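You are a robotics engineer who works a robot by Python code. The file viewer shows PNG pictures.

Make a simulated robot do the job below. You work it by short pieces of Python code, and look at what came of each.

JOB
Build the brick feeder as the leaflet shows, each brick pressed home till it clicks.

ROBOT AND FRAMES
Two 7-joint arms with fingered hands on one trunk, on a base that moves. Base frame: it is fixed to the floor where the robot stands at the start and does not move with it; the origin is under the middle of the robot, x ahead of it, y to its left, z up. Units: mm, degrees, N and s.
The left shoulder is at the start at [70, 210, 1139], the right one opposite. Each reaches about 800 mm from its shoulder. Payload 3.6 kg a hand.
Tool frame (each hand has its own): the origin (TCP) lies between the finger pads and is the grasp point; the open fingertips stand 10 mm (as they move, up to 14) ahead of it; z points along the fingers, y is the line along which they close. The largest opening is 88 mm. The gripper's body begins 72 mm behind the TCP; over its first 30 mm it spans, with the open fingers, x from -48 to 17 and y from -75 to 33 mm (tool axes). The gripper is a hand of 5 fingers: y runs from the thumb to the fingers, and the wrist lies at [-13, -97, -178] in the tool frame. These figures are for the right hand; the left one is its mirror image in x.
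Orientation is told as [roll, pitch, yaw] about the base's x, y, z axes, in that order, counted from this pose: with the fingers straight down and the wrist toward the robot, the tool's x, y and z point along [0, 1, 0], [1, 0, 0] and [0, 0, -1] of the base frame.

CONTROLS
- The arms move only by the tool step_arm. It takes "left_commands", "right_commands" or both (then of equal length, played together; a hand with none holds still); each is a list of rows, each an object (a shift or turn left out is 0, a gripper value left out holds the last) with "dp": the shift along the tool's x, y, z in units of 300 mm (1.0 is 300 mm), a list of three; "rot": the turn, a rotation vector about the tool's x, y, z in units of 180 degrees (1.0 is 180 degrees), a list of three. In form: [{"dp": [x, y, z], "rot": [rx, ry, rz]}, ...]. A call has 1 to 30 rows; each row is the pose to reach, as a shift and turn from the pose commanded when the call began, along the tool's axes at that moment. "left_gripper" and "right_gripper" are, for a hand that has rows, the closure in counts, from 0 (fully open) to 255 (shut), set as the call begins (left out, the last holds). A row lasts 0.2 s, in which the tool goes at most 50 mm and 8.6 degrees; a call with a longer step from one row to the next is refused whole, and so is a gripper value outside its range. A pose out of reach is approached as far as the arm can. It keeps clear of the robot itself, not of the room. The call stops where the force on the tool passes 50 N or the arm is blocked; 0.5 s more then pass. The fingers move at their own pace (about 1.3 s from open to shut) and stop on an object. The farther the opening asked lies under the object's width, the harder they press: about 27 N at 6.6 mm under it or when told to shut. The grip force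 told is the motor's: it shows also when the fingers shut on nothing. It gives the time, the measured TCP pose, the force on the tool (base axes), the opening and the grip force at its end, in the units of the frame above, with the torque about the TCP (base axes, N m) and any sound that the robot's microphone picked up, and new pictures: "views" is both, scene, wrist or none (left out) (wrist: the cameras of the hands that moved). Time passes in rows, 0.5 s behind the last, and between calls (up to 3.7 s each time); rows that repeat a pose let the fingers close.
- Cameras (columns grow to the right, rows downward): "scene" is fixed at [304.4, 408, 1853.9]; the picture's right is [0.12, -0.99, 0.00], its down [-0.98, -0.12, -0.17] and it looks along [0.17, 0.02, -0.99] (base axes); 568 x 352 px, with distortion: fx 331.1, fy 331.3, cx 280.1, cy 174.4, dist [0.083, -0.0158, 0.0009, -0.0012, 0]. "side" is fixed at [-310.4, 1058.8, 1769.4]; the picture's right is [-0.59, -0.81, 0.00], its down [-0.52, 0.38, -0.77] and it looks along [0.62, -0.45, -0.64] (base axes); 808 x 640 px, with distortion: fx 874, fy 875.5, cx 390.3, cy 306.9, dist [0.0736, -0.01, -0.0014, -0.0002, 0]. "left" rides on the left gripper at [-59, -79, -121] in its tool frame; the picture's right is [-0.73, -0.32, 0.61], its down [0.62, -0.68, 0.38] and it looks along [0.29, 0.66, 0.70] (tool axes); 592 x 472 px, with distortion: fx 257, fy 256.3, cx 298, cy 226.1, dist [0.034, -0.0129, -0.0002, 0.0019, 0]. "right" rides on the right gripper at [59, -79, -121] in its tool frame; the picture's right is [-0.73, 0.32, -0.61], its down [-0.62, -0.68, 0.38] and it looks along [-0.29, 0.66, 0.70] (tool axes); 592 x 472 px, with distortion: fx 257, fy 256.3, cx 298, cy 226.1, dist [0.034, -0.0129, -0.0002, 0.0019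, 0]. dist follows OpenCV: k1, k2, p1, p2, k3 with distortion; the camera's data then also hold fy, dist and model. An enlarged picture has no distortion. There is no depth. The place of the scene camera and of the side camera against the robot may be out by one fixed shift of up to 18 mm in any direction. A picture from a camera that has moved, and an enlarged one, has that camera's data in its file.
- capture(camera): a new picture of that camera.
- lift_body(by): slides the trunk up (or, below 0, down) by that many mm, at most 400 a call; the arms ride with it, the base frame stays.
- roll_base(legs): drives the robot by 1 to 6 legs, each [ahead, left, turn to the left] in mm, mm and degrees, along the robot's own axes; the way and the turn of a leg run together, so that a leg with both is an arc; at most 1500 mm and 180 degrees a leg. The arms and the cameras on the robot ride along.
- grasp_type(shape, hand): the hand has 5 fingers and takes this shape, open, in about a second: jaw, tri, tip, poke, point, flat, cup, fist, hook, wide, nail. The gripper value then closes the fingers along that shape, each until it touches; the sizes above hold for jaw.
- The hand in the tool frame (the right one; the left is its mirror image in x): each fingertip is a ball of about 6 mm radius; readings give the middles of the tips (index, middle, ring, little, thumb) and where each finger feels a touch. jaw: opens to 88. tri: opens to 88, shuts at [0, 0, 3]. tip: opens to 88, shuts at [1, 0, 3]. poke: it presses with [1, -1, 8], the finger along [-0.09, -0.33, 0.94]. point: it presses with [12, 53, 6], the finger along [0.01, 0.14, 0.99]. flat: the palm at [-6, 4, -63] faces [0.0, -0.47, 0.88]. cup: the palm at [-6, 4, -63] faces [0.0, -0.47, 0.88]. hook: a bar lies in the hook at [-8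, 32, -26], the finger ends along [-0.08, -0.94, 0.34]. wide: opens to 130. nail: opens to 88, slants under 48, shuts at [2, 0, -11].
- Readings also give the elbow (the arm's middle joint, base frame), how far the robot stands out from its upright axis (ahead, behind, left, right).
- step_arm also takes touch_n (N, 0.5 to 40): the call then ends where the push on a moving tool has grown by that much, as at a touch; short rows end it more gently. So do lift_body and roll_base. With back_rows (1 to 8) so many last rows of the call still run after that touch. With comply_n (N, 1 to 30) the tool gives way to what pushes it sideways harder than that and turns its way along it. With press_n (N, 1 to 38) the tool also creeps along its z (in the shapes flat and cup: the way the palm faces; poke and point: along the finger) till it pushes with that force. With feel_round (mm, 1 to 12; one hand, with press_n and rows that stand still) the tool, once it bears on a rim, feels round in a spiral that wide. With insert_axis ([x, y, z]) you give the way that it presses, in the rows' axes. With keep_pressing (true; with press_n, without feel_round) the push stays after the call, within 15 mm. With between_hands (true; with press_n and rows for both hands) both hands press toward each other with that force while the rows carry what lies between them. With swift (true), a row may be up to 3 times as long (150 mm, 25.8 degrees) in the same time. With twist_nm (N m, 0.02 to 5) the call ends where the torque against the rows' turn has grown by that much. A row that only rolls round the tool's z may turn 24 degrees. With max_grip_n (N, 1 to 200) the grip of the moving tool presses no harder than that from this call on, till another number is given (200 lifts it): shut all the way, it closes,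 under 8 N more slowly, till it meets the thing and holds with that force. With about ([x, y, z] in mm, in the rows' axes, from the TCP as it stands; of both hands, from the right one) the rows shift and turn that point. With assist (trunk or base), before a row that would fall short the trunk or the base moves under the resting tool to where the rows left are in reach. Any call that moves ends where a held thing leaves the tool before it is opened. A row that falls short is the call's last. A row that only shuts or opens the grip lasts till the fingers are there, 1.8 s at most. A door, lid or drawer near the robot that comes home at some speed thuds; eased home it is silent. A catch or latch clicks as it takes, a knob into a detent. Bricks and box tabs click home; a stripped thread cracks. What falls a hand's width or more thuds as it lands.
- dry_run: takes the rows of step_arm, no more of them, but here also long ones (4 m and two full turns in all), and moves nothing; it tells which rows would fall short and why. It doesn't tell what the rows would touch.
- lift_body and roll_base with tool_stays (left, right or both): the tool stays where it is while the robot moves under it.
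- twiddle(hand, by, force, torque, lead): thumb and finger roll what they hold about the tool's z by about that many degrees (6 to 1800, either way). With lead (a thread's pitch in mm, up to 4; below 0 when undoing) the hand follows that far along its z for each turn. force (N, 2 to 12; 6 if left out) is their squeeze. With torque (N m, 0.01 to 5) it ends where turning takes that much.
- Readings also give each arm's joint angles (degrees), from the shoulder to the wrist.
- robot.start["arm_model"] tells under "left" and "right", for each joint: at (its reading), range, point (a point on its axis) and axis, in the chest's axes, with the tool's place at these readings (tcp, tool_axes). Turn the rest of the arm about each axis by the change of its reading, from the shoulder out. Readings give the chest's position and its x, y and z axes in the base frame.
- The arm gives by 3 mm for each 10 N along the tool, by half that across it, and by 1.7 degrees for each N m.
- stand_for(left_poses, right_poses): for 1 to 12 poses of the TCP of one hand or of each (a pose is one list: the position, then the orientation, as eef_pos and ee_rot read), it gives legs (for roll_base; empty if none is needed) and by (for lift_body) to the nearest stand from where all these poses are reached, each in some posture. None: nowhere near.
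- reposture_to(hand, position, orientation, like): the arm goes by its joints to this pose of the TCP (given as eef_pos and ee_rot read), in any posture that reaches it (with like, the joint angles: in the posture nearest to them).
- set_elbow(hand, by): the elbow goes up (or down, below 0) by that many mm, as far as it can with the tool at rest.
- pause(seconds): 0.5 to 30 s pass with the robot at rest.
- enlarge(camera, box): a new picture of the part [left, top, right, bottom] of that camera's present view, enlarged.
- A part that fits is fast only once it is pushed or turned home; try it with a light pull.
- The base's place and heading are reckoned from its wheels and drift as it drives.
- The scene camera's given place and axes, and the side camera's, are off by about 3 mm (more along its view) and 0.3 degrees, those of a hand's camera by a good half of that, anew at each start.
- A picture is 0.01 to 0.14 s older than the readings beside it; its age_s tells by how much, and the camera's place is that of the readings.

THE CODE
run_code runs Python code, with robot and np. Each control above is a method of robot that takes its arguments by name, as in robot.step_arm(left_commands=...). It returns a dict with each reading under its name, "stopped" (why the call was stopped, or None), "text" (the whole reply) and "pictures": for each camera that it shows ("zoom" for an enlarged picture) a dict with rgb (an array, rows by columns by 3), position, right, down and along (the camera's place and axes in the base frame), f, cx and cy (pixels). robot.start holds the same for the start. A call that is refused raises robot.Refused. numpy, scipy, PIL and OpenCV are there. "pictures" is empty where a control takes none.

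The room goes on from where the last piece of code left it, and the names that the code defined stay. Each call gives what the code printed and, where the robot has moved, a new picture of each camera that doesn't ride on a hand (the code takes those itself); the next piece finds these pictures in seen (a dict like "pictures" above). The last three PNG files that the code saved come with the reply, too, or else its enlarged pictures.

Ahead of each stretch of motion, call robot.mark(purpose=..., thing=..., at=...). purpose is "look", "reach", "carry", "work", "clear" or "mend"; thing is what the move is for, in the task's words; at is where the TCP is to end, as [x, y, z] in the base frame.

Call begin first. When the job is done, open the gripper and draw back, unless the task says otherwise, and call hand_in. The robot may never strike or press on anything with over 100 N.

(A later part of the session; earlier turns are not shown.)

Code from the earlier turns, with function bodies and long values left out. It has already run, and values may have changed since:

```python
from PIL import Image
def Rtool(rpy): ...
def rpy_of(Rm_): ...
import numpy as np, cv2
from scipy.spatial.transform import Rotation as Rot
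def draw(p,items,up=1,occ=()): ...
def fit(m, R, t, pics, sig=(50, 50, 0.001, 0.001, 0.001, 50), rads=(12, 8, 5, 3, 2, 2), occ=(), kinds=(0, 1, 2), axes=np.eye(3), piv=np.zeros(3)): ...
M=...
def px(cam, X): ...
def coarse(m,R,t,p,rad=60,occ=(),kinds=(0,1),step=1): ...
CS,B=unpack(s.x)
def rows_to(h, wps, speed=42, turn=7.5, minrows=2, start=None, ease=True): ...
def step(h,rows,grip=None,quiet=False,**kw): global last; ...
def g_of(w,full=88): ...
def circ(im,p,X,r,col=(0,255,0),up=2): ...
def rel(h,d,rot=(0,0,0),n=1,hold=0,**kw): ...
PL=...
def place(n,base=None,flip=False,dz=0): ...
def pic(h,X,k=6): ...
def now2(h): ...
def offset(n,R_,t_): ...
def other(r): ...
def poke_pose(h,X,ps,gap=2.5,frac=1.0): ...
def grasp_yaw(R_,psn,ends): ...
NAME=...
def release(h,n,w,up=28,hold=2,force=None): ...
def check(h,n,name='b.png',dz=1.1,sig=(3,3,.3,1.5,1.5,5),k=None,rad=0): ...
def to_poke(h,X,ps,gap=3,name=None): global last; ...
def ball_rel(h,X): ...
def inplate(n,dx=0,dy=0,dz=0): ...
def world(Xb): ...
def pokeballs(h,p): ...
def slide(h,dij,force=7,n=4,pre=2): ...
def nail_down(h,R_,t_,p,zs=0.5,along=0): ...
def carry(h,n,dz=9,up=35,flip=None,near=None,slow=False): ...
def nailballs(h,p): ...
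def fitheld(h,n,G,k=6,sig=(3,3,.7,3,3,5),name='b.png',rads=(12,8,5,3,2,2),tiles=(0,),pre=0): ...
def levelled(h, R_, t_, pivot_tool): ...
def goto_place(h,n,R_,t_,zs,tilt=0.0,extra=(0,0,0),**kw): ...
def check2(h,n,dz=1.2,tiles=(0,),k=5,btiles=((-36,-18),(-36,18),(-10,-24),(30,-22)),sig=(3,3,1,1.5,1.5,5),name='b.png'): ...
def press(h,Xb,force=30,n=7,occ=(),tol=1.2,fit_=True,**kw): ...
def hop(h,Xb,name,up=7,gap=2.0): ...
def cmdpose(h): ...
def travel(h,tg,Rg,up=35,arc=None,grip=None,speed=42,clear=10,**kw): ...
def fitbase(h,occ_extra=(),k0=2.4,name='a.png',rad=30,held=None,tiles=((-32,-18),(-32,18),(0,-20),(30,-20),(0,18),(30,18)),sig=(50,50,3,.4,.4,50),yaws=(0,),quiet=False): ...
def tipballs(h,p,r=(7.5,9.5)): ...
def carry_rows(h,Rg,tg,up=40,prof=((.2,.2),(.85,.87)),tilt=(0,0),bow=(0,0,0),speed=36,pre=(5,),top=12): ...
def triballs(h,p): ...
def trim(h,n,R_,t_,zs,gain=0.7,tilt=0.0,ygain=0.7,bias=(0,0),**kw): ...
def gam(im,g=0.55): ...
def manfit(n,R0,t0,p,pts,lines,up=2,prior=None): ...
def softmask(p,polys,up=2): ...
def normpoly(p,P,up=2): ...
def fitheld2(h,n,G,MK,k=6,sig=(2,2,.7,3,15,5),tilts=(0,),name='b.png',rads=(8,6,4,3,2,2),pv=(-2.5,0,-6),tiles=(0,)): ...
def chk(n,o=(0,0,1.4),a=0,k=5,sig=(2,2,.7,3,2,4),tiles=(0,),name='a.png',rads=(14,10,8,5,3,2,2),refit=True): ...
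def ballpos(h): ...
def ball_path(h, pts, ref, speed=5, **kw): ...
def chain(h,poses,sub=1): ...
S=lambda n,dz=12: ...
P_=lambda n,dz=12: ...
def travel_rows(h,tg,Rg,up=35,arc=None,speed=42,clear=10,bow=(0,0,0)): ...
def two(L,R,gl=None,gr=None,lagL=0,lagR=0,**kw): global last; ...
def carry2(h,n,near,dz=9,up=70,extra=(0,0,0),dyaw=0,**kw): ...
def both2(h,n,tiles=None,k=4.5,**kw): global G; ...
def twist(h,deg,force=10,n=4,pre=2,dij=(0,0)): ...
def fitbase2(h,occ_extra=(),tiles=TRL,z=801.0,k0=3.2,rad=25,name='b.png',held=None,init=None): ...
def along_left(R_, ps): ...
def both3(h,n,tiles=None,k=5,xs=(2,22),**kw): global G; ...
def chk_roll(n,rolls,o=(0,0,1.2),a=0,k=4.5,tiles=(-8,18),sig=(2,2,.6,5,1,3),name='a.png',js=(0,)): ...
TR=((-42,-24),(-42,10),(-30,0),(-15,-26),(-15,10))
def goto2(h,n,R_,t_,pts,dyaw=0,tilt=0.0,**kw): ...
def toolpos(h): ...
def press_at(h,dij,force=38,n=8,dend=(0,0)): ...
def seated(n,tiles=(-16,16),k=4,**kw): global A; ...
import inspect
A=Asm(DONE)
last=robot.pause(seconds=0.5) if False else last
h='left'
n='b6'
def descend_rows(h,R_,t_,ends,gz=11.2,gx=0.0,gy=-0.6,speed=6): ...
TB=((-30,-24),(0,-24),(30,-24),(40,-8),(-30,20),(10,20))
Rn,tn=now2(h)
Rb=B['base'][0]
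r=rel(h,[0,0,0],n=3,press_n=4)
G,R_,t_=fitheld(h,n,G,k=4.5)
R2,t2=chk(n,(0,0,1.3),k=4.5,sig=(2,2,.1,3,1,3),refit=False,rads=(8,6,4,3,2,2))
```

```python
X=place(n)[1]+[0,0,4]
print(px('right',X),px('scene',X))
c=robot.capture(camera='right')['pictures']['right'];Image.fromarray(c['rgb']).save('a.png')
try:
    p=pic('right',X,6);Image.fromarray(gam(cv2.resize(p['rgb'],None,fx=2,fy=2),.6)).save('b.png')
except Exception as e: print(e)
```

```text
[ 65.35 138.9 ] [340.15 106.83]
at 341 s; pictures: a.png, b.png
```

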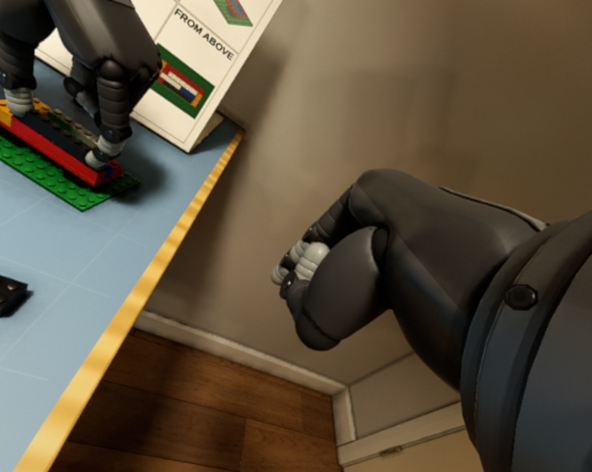

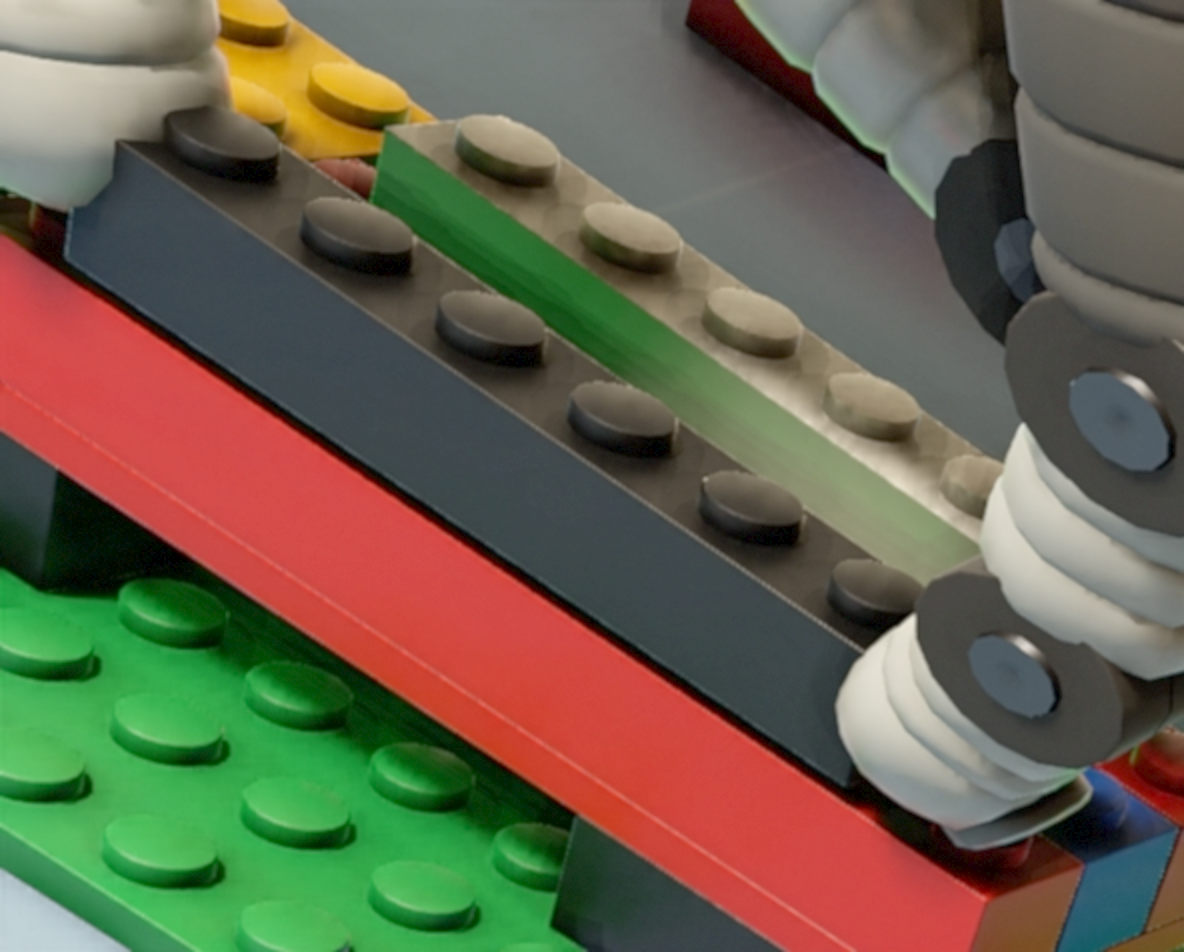

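```python
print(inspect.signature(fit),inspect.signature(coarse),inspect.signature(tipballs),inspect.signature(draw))
def stereo(n,R_,t_,kL=4.5,kR=6,xs=(0,),xr=(0,),sig=(2,2,2,3,2,3),rads=(8,6,4,3,2,2),name='a.png',tilesR=((-20,-24),(10,-24),(35,-20),(40,0)),extra_occ=()):
    Rb,tb=B['base']
    pL=[pic('left',t_+R_@np.array([x,0,M[n].h*.6]),kL) for x in xs];oc=tipballs('left',pL[0])+list(extra_occ)
    ob=oc+[(M[n],R_,t_)]
    p0=pic('right',tb+[0,0,14],3.2);t2,s_=coarse(A,Rb,tb,p0,rad=25,occ=ob,kinds=(0,1))
    R2,t2,inf=fit(A,Rb,t2,[p0],occ=ob,sig=(50,50,.5,.2,.2,1),rads=(6,4,3,2))
    ps=[p0]+[pic('right',tb+Rb@np.array([x,y,12.]),6) for x,y in tilesR]
    R2,t2,inf=fit(A,R2,t2,ps,occ=ob,sig=(50,50,3,.3,.3,1),rads=(4,3,2,2));print('right sees base off by',t2-tb,np.degrees(Rot.from_matrix(R2@Rb.T).as_rotvec()),inf['inl'],inf['n'])
    dR=Rb@R2.T
    def mv(p):
        p=dict(p);p['position']=tb+dR@(p['position']-t2)
        for k_ in('right','down','along'):p[k_]=dR@p[k_]
        return p
    pR=[mv(pic('right',t_+R_@np.array([x,0,M[n].h*.6]),kR)) for x in xr]
    oc2=oc+[(m,Rb@R,tb+Rb@t) for m,R,t in A.parts[1:] if t[2]+m.h>PL[n][2]+1]
    R_,t_,inf=fit(M[n],R_,t_,pL+pR,occ=oc2,sig=sig,rads=rads,axes=Rb);print({k:inf[k] for k in('n','inl','sd')});offset(n,R_,t_)
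    Image.fromarray(gam(np.hstack([draw(pL[0],[(M[n],R_,t_)],1.6,occ=oc2),draw(pR[0],[(M[n],R_,t_),(A,Rb,tb)],1.6,occ=ob)]),.7)).save(name)
    return R_,t_
R3,t3=stereo(n,R2,t2)
```

```text
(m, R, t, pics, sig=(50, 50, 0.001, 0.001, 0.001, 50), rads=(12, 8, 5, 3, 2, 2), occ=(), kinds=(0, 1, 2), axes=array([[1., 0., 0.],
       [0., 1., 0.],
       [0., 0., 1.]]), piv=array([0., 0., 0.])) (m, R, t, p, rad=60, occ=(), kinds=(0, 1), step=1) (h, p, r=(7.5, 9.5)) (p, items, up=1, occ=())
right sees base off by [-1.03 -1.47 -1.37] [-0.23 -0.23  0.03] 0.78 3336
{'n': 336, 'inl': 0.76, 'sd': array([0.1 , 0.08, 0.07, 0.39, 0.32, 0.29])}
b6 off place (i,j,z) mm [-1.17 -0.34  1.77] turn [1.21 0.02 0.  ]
at 341 s; pictures: a.png
```

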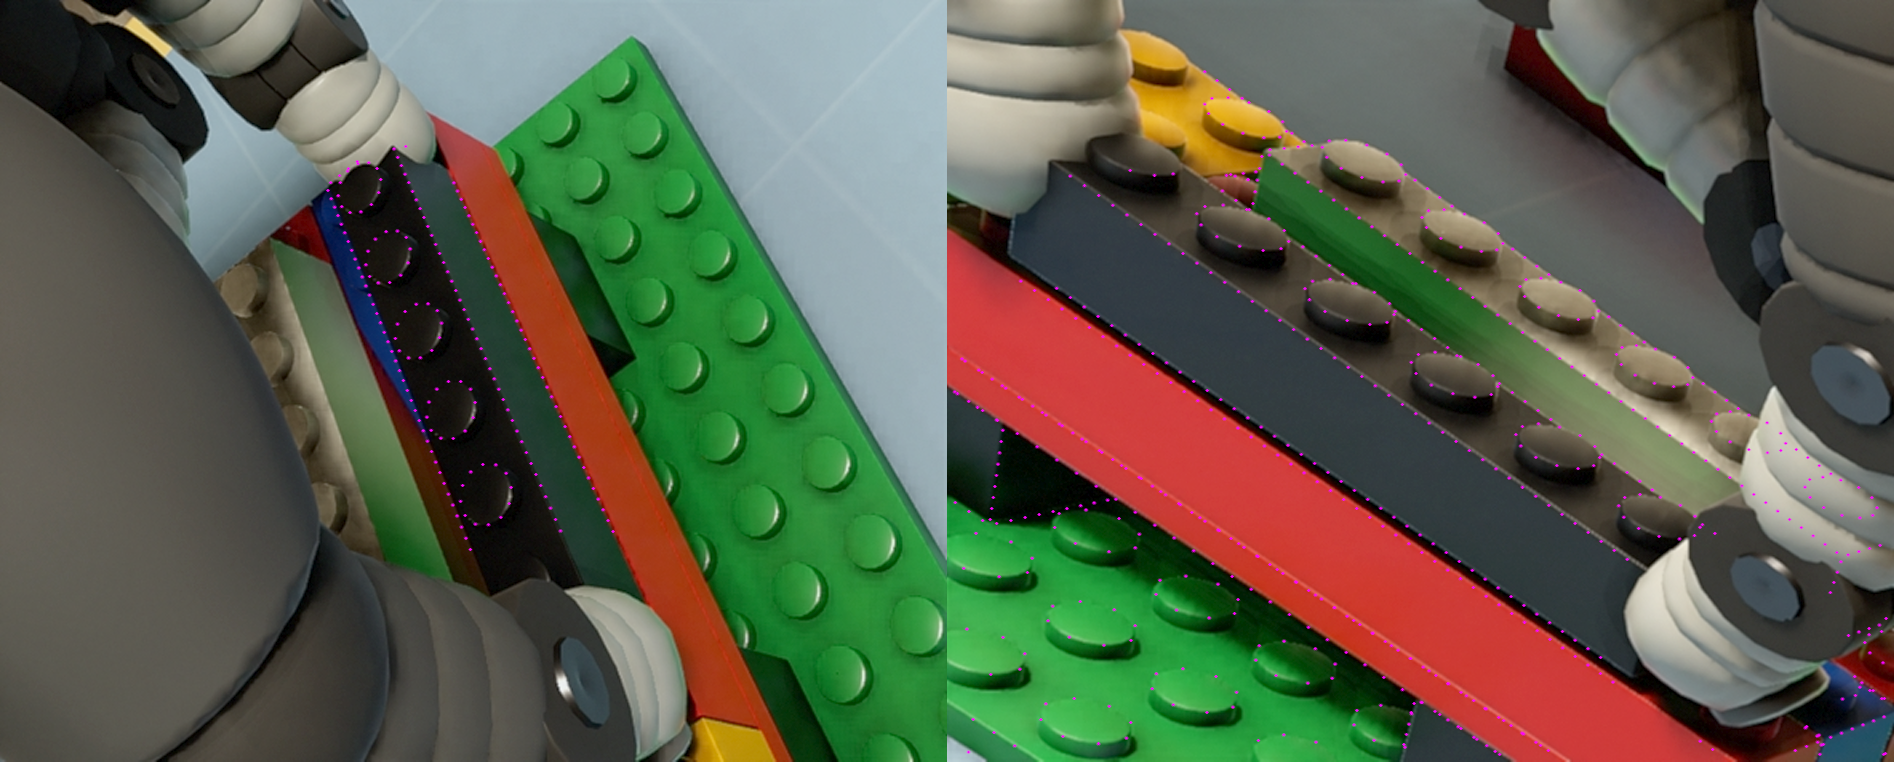

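```python
def moves(h,pts,**kw):
    Rn,tn=now2(h);Rb=B['base'][0]
    return step(h,[dict(dp=(Rn.T@Rb@np.array(q,float)/300).tolist()) for q in pts],**kw)
moves(h,[(0,0,2.8),(1.2,.35,2.8),(1.2,.35,2.8)])
def again(n,R_,t_,p_tool,**kw):
    global G
    G=(p_tool[0].T@R_,p_tool[0].T@(t_-p_tool[1]))
G=None
fitbase2(h,occ_extra=[(M[n],R3,t3)],tiles=TB,name=None,rad=15,z=B['base'][1][2])
R3,t3=stereo(n,*[place(n)[0],place(n,dz=2.3)[1]])
```

```text
t 341.4 stop None pos [723.3, 260.8, 839.0] rot [0.1, 0.3, -80.2] F [-0.2, 0.7, 0.4] M [-0.04, -0.02, 0.01] gap 40.5 grip 10.2
  tips [[-0.2, 25.1, 4.0], [7.5, -2.1, -48.6], [20.9, -3.9, -55.6], [31.1, -3.6, -58.7], [-0.2, -28.6, 2.5]] q [73.1, -2.2, -91.5, 41.7, 114.1, -59.1, -69.2]
   left_touch [[-0.1, 21.5, 3.7], None, None, None, [0.5, -25.5, 2.2]]
   left joints allow a turn about the tool's z of [10.0, -30.0]
base [733.23 273.36 801.88] 9.46 tilt [ 0.07 -0.02] {'n': 4130, 'inl': 0.77, 'sd': array([0.03, 0.03, 0.07, 0.05, 0.06, 0.02])}
right sees base off by [ 0.3  -0.83 -1.82] [-0.21 -0.31  0.08] 0.8 3448
{'n': 334, 'inl': 0.83, 'sd': array([0.1 , 0.08, 0.07, 0.4 , 0.32, 0.29])}
b6 off place (i,j,z) mm [-0.47 -0.22  1.95] turn [ 0.02  0.35 -0.29]
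at 341 s; pictures: scene, side, a.png
```

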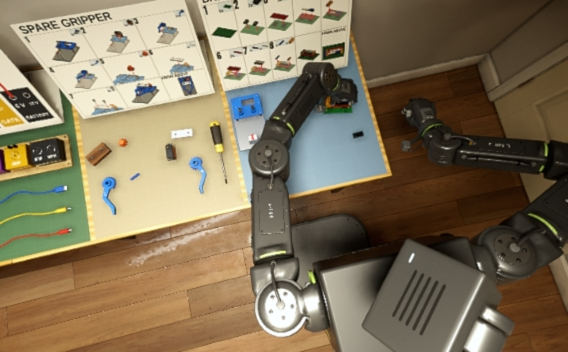

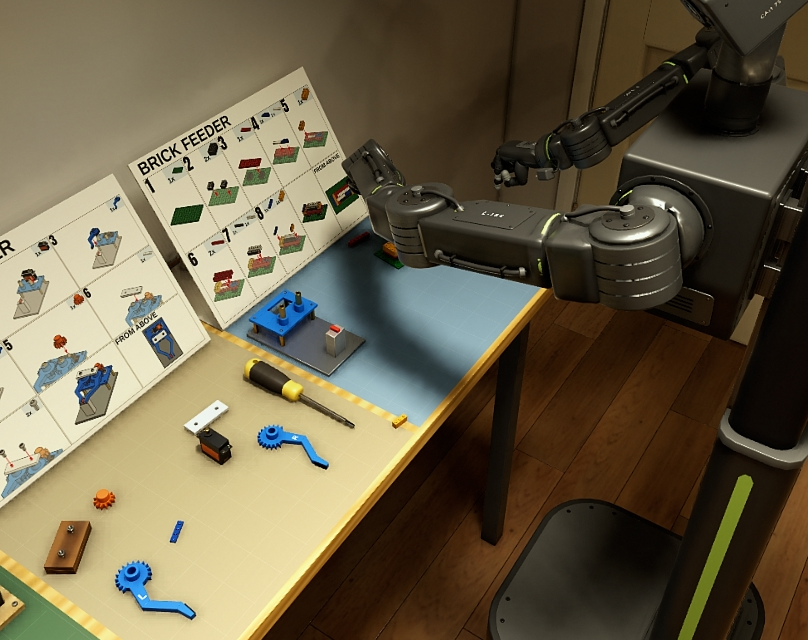

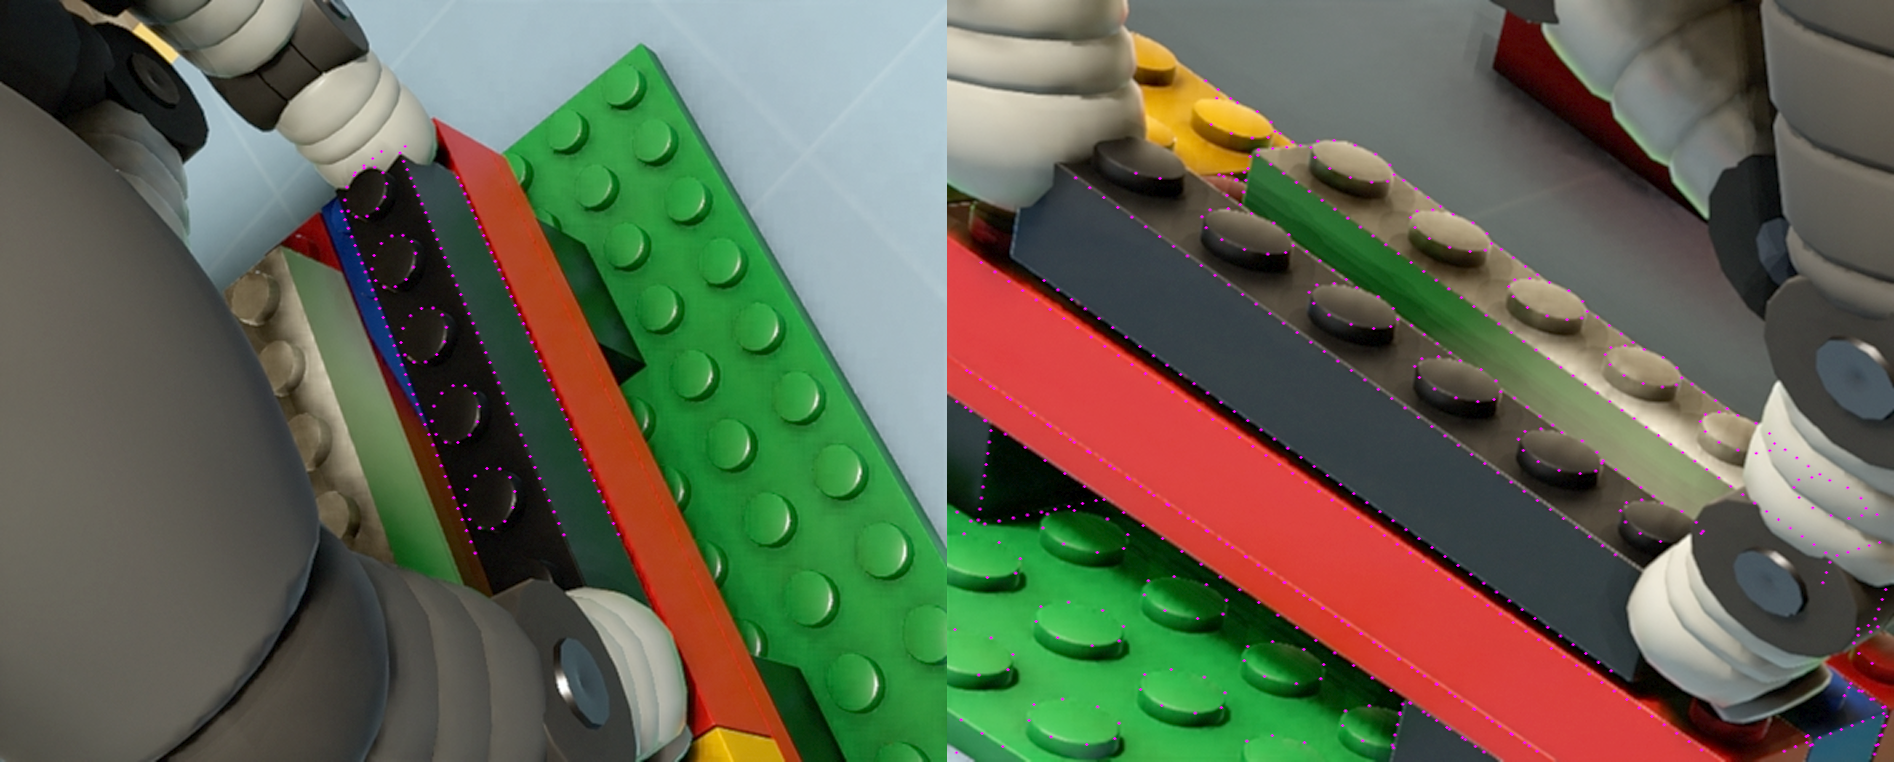

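```python
moves(h,[(.55,.2,-.2),(.55,.2,-1.4),(.55,.2,-1.4)])
fitbase2(h,occ_extra=[(M[n],R3,t3)],tiles=TB,name=None,rad=15,z=B['base'][1][2])
R3,t3=stereo(n,*[place(n)[0],place(n,dz=1.5)[1]])
```

```text
t 342.0 stop None pos [723.8, 261.2, 838.3] rot [0.1, 0.3, -80.2] F [-0.9, -0.7, 1.7] M [0.02, 0.03, 0.03] gap 40.5 grip 10.5
  tips [[-0.2, 25.1, 4.0], [7.5, -2.1, -48.6], [20.9, -3.9, -55.6], [31.1, -3.6, -58.7], [-0.2, -28.6, 2.5]] q [73.0, -2.8, -91.3, 40.8, 114.1, -59.2, -69.6]
   left_touch [[0.0, 21.7, 4.4], None, None, None, [-0.3, -26.0, 2.2]]
   left joints allow a turn about the tool's z of [10.0, -30.0]
base [734.34 273.07 801.24] 9.38 tilt [-0.08 -0.1 ] {'n': 3970, 'inl': 0.78, 'sd': array([0.03, 0.03, 0.07, 0.05, 0.07, 0.02])}
right sees base off by [-0.3  -1.23 -1.16] [-0.29 -0.18  0.03] 0.81 3433
{'n': 334, 'inl': 0.88, 'sd': array([0.1 , 0.09, 0.07, 0.41, 0.34, 0.31])}
b6 off place (i,j,z) mm [-0.03  0.13  1.45] turn [-1.34  0.41 -0.05]
at 342 s; pictures: scene, side, a.png
```

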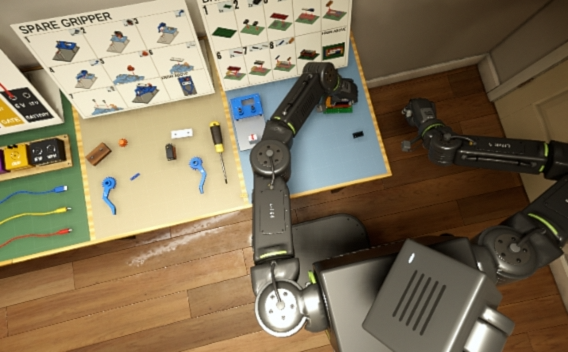

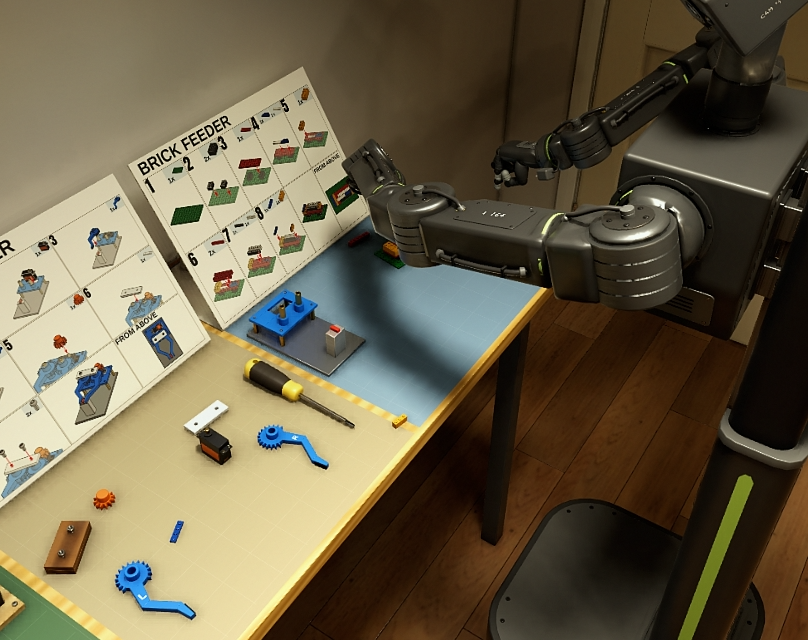

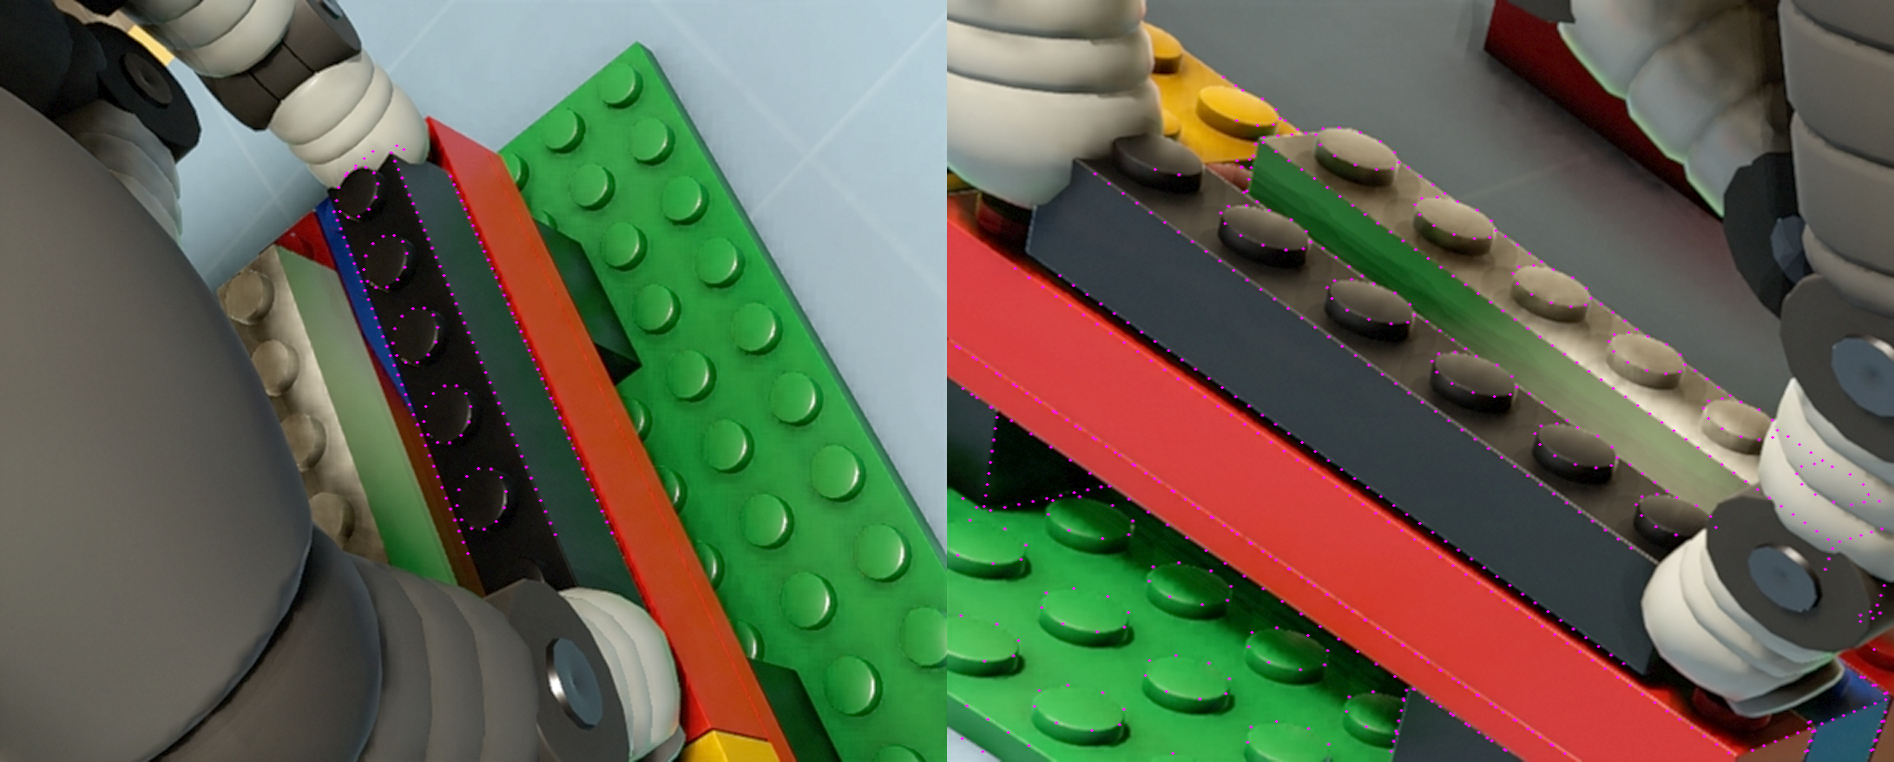

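```python
pb=B['bpl'][1];py=B['y3'][1]
def pose(X,ps): return list(map(float,X))+[0,0,float(ps)]
pr=poke_pose('right',S('bpl',6),9);prr=list(map(float,pr[0]))+list(map(float,rpy_of(pr[1])))
for nm,Ls in dict(e1=[pose(pb+[0,0,-4],-44)],e2=[pose(pb+[0,0,-4],136)],nar=[pose(pb+[0,0,-4],46)],both=[pose(pb+[0,0,-4],-44),pose(S('bpl',-3),9.4)],both2=[pose(pb+[0,0,-4],136),pose(S('bpl',-3),9.4)],
        all=[pose(pb+[0,0,-4],-44),pose(S('bpl',-3),9.4),pose(py+[0,0,11],-81),pose(S('y3',12),9.4)]).items():
    r_=robot.stand_for(left_poses=Ls);print(nm,r_['text'][:300])
r_=robot.stand_for(left_poses=[pose(pb+[0,0,-4],-44),pose(S('bpl',-3),9.4)],right_poses=[prr]);print(r_['text'])
chain('left',[(pb+[0,0,60],-44),(pb+[0,0,-4],-44)],sub=4);chain('left',[(pb+[0,0,60],46),(pb+[0,0,60],136),(pb+[0,0,-4],136)],sub=4)
```

```text
e1 legs: [[150.0, 150.0, 0.0]]
by: 0.0
e2 legs: [[75.0, 75.0, 0.0]]
by: 0.0
nar legs: []
by: -100.0
both legs: [[150.0, 75.0, 0.0]]
by: -100.0
both2 legs: [[75.0, 0.0, 0.0]]
by: -100.0
all legs: [[150.0, 75.0, 0.0], [0.0, 0.0, -15.0]]
by: 0.0
legs: [[225.0, 150.0, 0.0]]
by: 0.0
left hand would fall short: row 4, 5, 6, 7, 8 (row 4: joint 5, 6 at its end (1 is at the shoulder); short by 34.0 mm and 2.0 degrees; no clear posture reaches the last pose from here; it does with the base 71.0 mm ahead and 71.0 to the left; it does with the tool turned by [30.0, 1.0, 0.0] degrees about the base axes; with assist the robot looks for a place from which the rows are in reach)
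left fingertips at the last pose, as now bent (base frame): [[426.0, 863.0, 787.0], [412.0, 887.0, 840.0], [420.0, 898.0, 846.0], [427.0, 905.0, 850.0], [387.0, 900.0, 789.0]]
left hand would fall short: row 7 (row 7: joint 5, 6 at its end (1 is at the shoulder); short by 2.0 mm and 213.0 degrees; another posture of the arm reaches the last pose; with assist the robot looks for a place from which the rows are in reach)
left fingertips at the last pose, as now bent (base frame): [[390.0, 897.0, 787.0], [405.0, 874.0, 840.0], [397.0, 862.0, 846.0], [390.0, 855.0, 850.0], [429.0, 860.0, 789.0]]
at 342 s; pictures: scene, side
```

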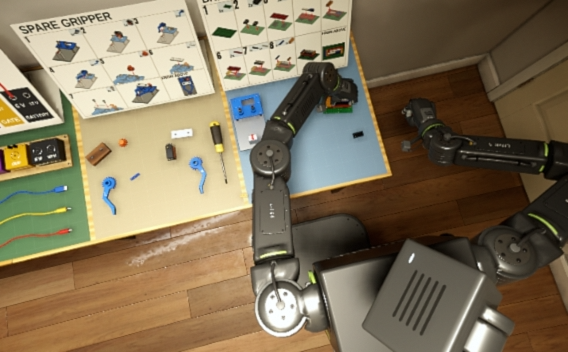

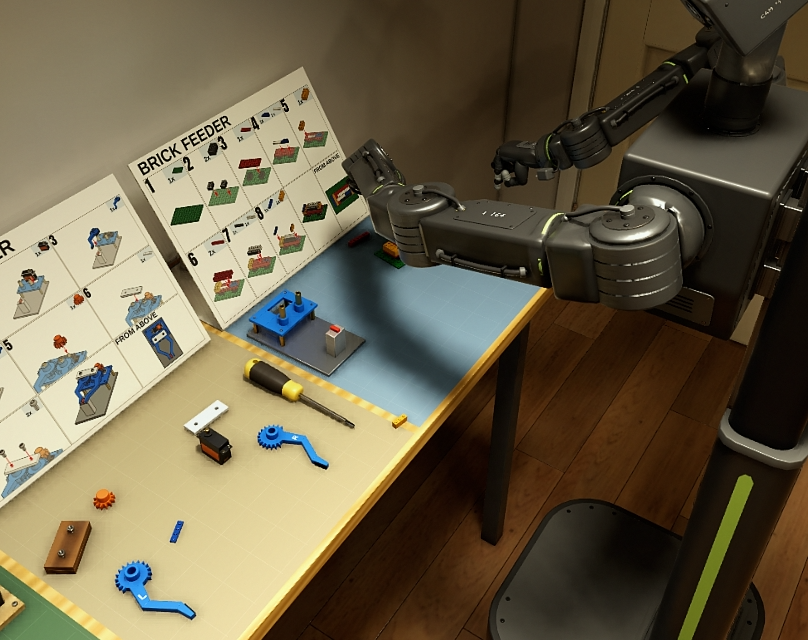

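```python
def chain2(h,poses,show=900):
    Rn,tn=now2(h);rows=[];Rp,tp=Rn,tn
    for X,ps,sub in poses:
        Rg=Rtool([0,0,ps]) if np.isscalar(ps) else ps
        for k in range(sub):
            s_=(k+1)/sub;Rk=Rot.from_rotvec(Rot.from_matrix(Rg@Rp.T).as_rotvec()*s_).as_matrix()@Rp;tk=tp+(np.array(X,float)-tp)*s_
            rows.append((tk,Rk))
        Rp,tp=Rg,np.array(X,float)
    out=[];prev=np.zeros(3)
    for tk,Rk in rows:
        rv=Rot.from_matrix(Rn.T@Rk).as_rotvec();a=np.linalg.norm(rv)
        if a>1e-6:
            alt=rv*(a-2*np.pi)/a
            if np.linalg.norm(alt-prev)<np.linalg.norm(rv-prev): rv=alt
        prev=rv;out.append(dict(dp=(Rn.T@(tk-tn)/300).tolist(),rot=(rv/np.pi).tolist()))
    try: r=robot.dry_run(**{h+'_commands':out});print(len(out),r['text'][:show]);return r
    except Exception as e: print('refused',e)
chain2('left',[(S('y3',45),9.4,4),(pb+[0,0,50],136,10),(pb+[0,0,-4],136,2),(pb+[0,0,60],136,1),(S('bpl',40),9.4,8),(S('bpl',-3),9.4,2)])
chain2('left',[(py+[0,0,55],-81,4),(py+[0,0,11],-81,2),(py+[0,0,70],-81,1),(S('y3',45),9.4,8),(S('y3',12),9.4,2)])
p=robot.capture(camera='side')['pictures']['side']
print(robot.start['stands out'])
```

```text
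27 every row is in reach
left fingertips at the last pose, as now bent (base frame): [[752.0, 312.0, 819.0], [724.0, 315.0, 872.0], [720.0, 328.0, 878.0], [718.0, 338.0, 882.0], [699.0, 303.0, 821.0]]
17 every row is in reach
left fingertips at the last pose, as now bent (base frame): [[760.0, 240.0, 834.0], [732.0, 243.0, 887.0], [728.0, 256.0, 893.0], [726.0, 266.0, 897.0], [707.0, 231.0, 836.0]]
[533.0, 267.0, 547.0, 292.0]
at 342 s; pictures: scene, side
```

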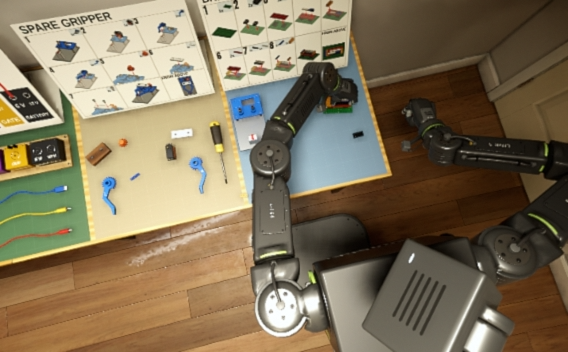

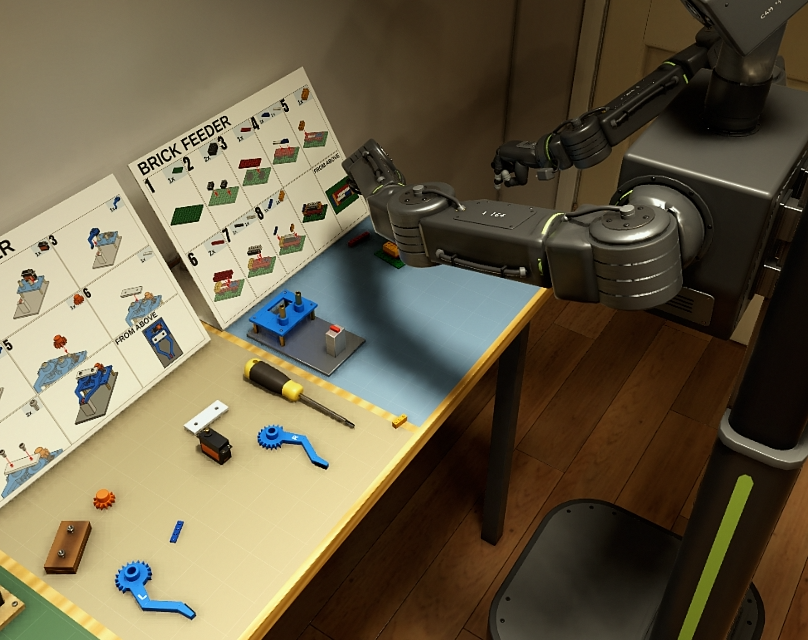

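```python
rel(h,[0,0,0],n=1,grip=255,max_grip_n=2,quiet=True)
release(h,n,55,up=26,hold=2)
fitbase2(h,occ_extra=[(M[n],R3,t3)],tiles=TB,name=None,rad=15,z=B['base'][1][2])
R3,t3=stereo(n,*[place(n)[0],place(n,dz=1.3)[1]],kL=5)
```

```text
t 345.6 stop None pos [723.0, 262.1, 864.4] rot [0.1, 0.3, -80.2] F [-0.1, 0.0, 0.7] M [0.03, 0.0, -0.02] gap 56.4 grip 0.1
  tips [[-0.1, 33.4, 3.9], [8.1, -2.6, -39.7], [20.6, -5.9, -46.9], [30.5, -6.5, -52.5], [0.1, -34.3, 2.0]] q [75.4, -0.4, -90.7, 46.2, 113.2, -60.0, -65.5]
   left joints allow a turn about the tool's z of [10.0, -30.0]
base [734.15 273.06 801.92] 9.57 tilt [-0.08 -0.04] {'n': 5586, 'inl': 0.78, 'sd': array([0.03, 0.02, 0.06, 0.04, 0.05, 0.02])}
right sees base off by [-0.13 -1.1  -1.83] [-0.23 -0.14  0.06] 0.83 3900
{'n': 461, 'inl': 0.84, 'sd': array([0.05, 0.06, 0.05, 0.34, 0.16, 0.13])}
b6 off place (i,j,z) mm [-0.03  0.13  1.39] turn [2.13 0.14 0.07]
at 346 s; pictures: scene, side, a.png
```

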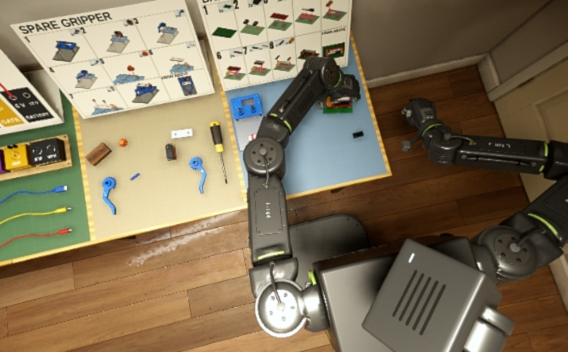

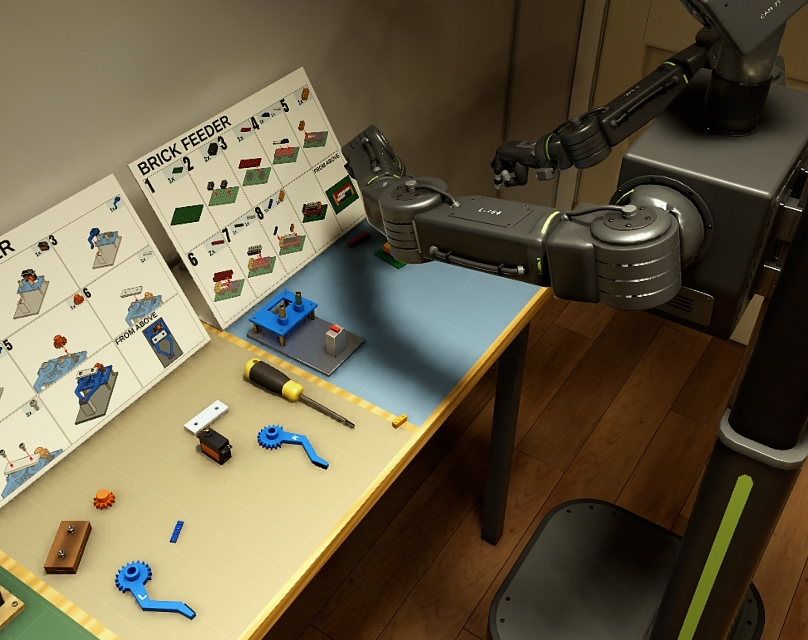

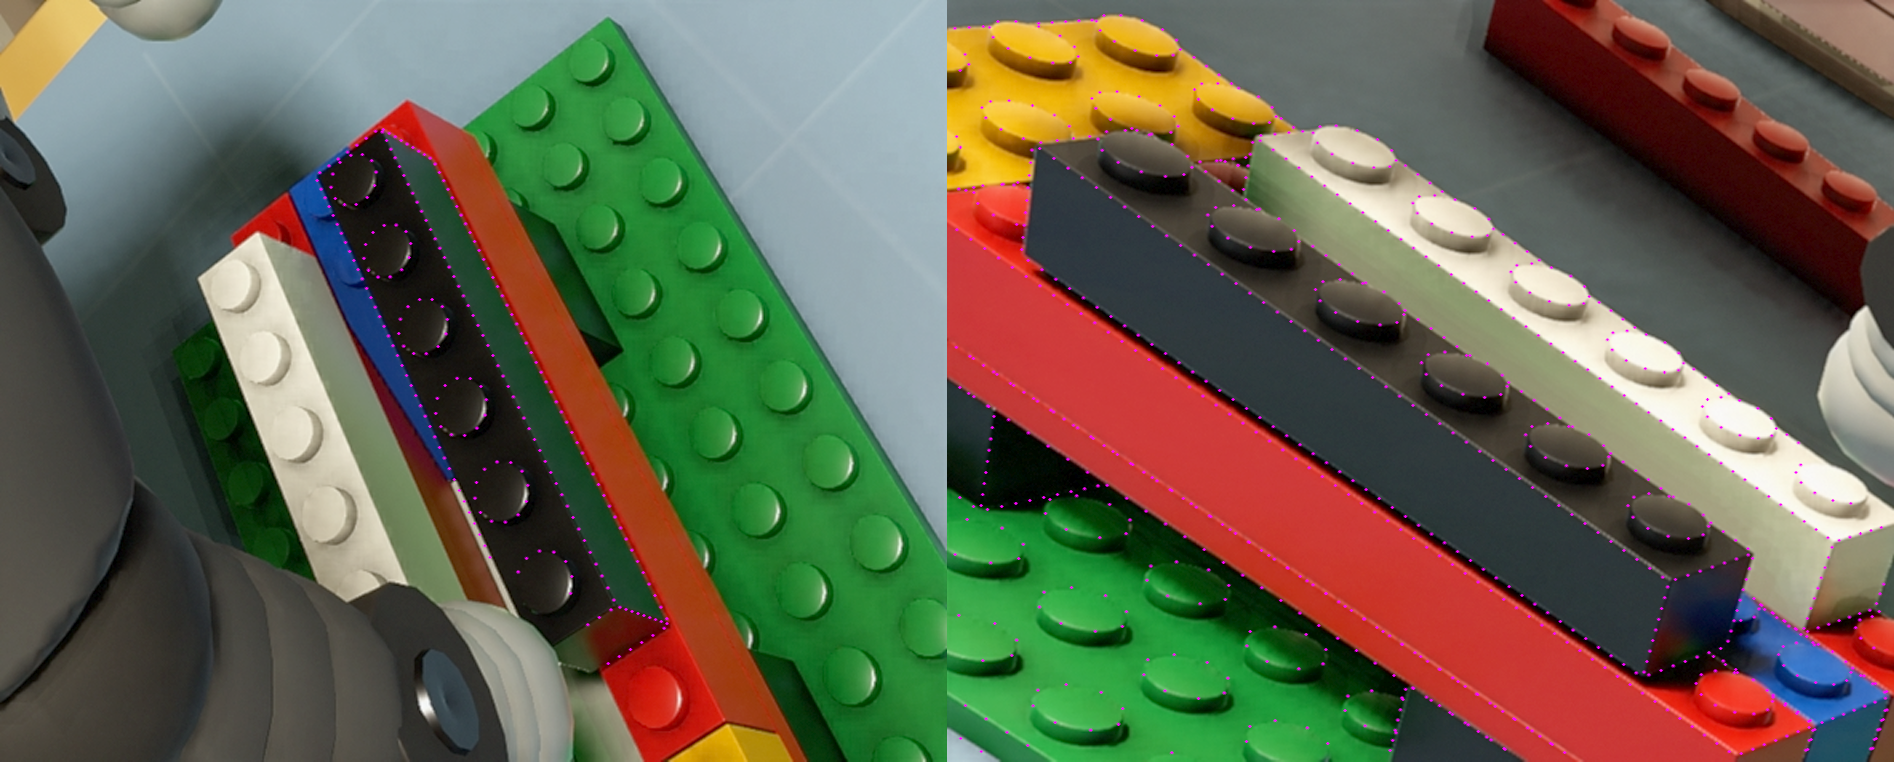

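```python
robot.mark(purpose='reach',thing=NAME['y3'],at=P_('y3',11).tolist())
n='b6';ref=place(n,(np.eye(3),np.zeros(3)))[1]
tgR,RgR=poke_pose('right',world(ref+[0,-1.5,12.6]),9,gap=4)
L=travel_rows('left',P_('y3',55),Rtool([0,0,-81.2]),up=15,clear=5)
R=rows_to('right',[(tgR+[-8,-40,30],RgR),(tgR,RgR)],speed=30)
two(L,R,gl=g_of(36),lagR=4)
h='right'
fitbase2(h,occ_extra=[(M[n],)+place(n,dz=1.3)],tiles=TR,name=None)
print('ball',ballpos(h)-ref)
R_,t_=chk(n,(0,0,1.3),k=4.5,tiles=(-8,),sig=(1,1,.1,2,1,2),refit=False,rads=(6,4,3,2,2))
p=pic(h,world(ref+[0,0,14]),6);im=gam(cv2.resize(p['rgb'],None,fx=2,fy=2),.6);Rn,tn=p['tool'];circ(im,p,tn+Rn@np.array(last['right_fingertips'][0]),6);Image.fromarray(im).save('b.png')
```

```text
13 rows
t 349.3 stop None pos [390.5, 532.5, 847.8] rot [0.1, -0.2, -80.7] F [0.4, 0.3, -0.7] M [-0.02, -0.02, -0.01] gap 35.7 grip 0.0
  tips [[0.2, 24.0, 4.1], [6.7, -3.3, -38.7], [20.6, -5.9, -46.9], [30.5, -7.9, -51.3], [-0.1, -24.5, 2.7]] q [68.7, 79.5, -97.3, 115.8, 113.9, -54.3, -82.3]
   left joints allow a turn about the tool's z of [160.0, -50.0]
   right joints allow a turn about the tool's z of [0.0, -360.0]
t 349.3 stop None pos [720.9, 259.9, 853.8] rot [5.3, -19.0, 8.3] F [-0.5, -0.5, 0.0] M [0.02, -0.03, -0.02] gap 0.1 grip 0.1
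  tips [[2.5, -2.4, 2.2], [-7.5, -3.1, -40.1], [-20.6, -5.7, -45.8], [-30.6, -7.7, -52.6], [4.9, -2.2, -33.6]] q [69.1, 36.1, -101.6, 109.0, 7.1, -77.4, 107.3]
   left joints allow a turn about the tool's z of [160.0, -50.0]
   right joints allow a turn about the tool's z of [0.0, -360.0]
base [734.54 272.32 800.58] 9.56 tilt [-0.16  0.39] {'n': 4801, 'inl': 0.79, 'sd': array([0.06, 0.02, 0.06, 0.04, 0.06, 0.04])}
ball [-0.32 -4.4  25.46]
{'x': array([ 0.11, -0.34, -0.  , -1.67,  0.21, -0.06]), 'n': 129, 'inl': 0.6, 'sd': array([0.13, 0.22, 0.1 , 0.8 , 0.56, 0.65])}
b6 off place (i,j,z) mm [ 0.11 -0.34  1.3 ] turn [-1.67  0.21 -0.06]
at 349 s; pictures: scene, side, a.png, b.png
```

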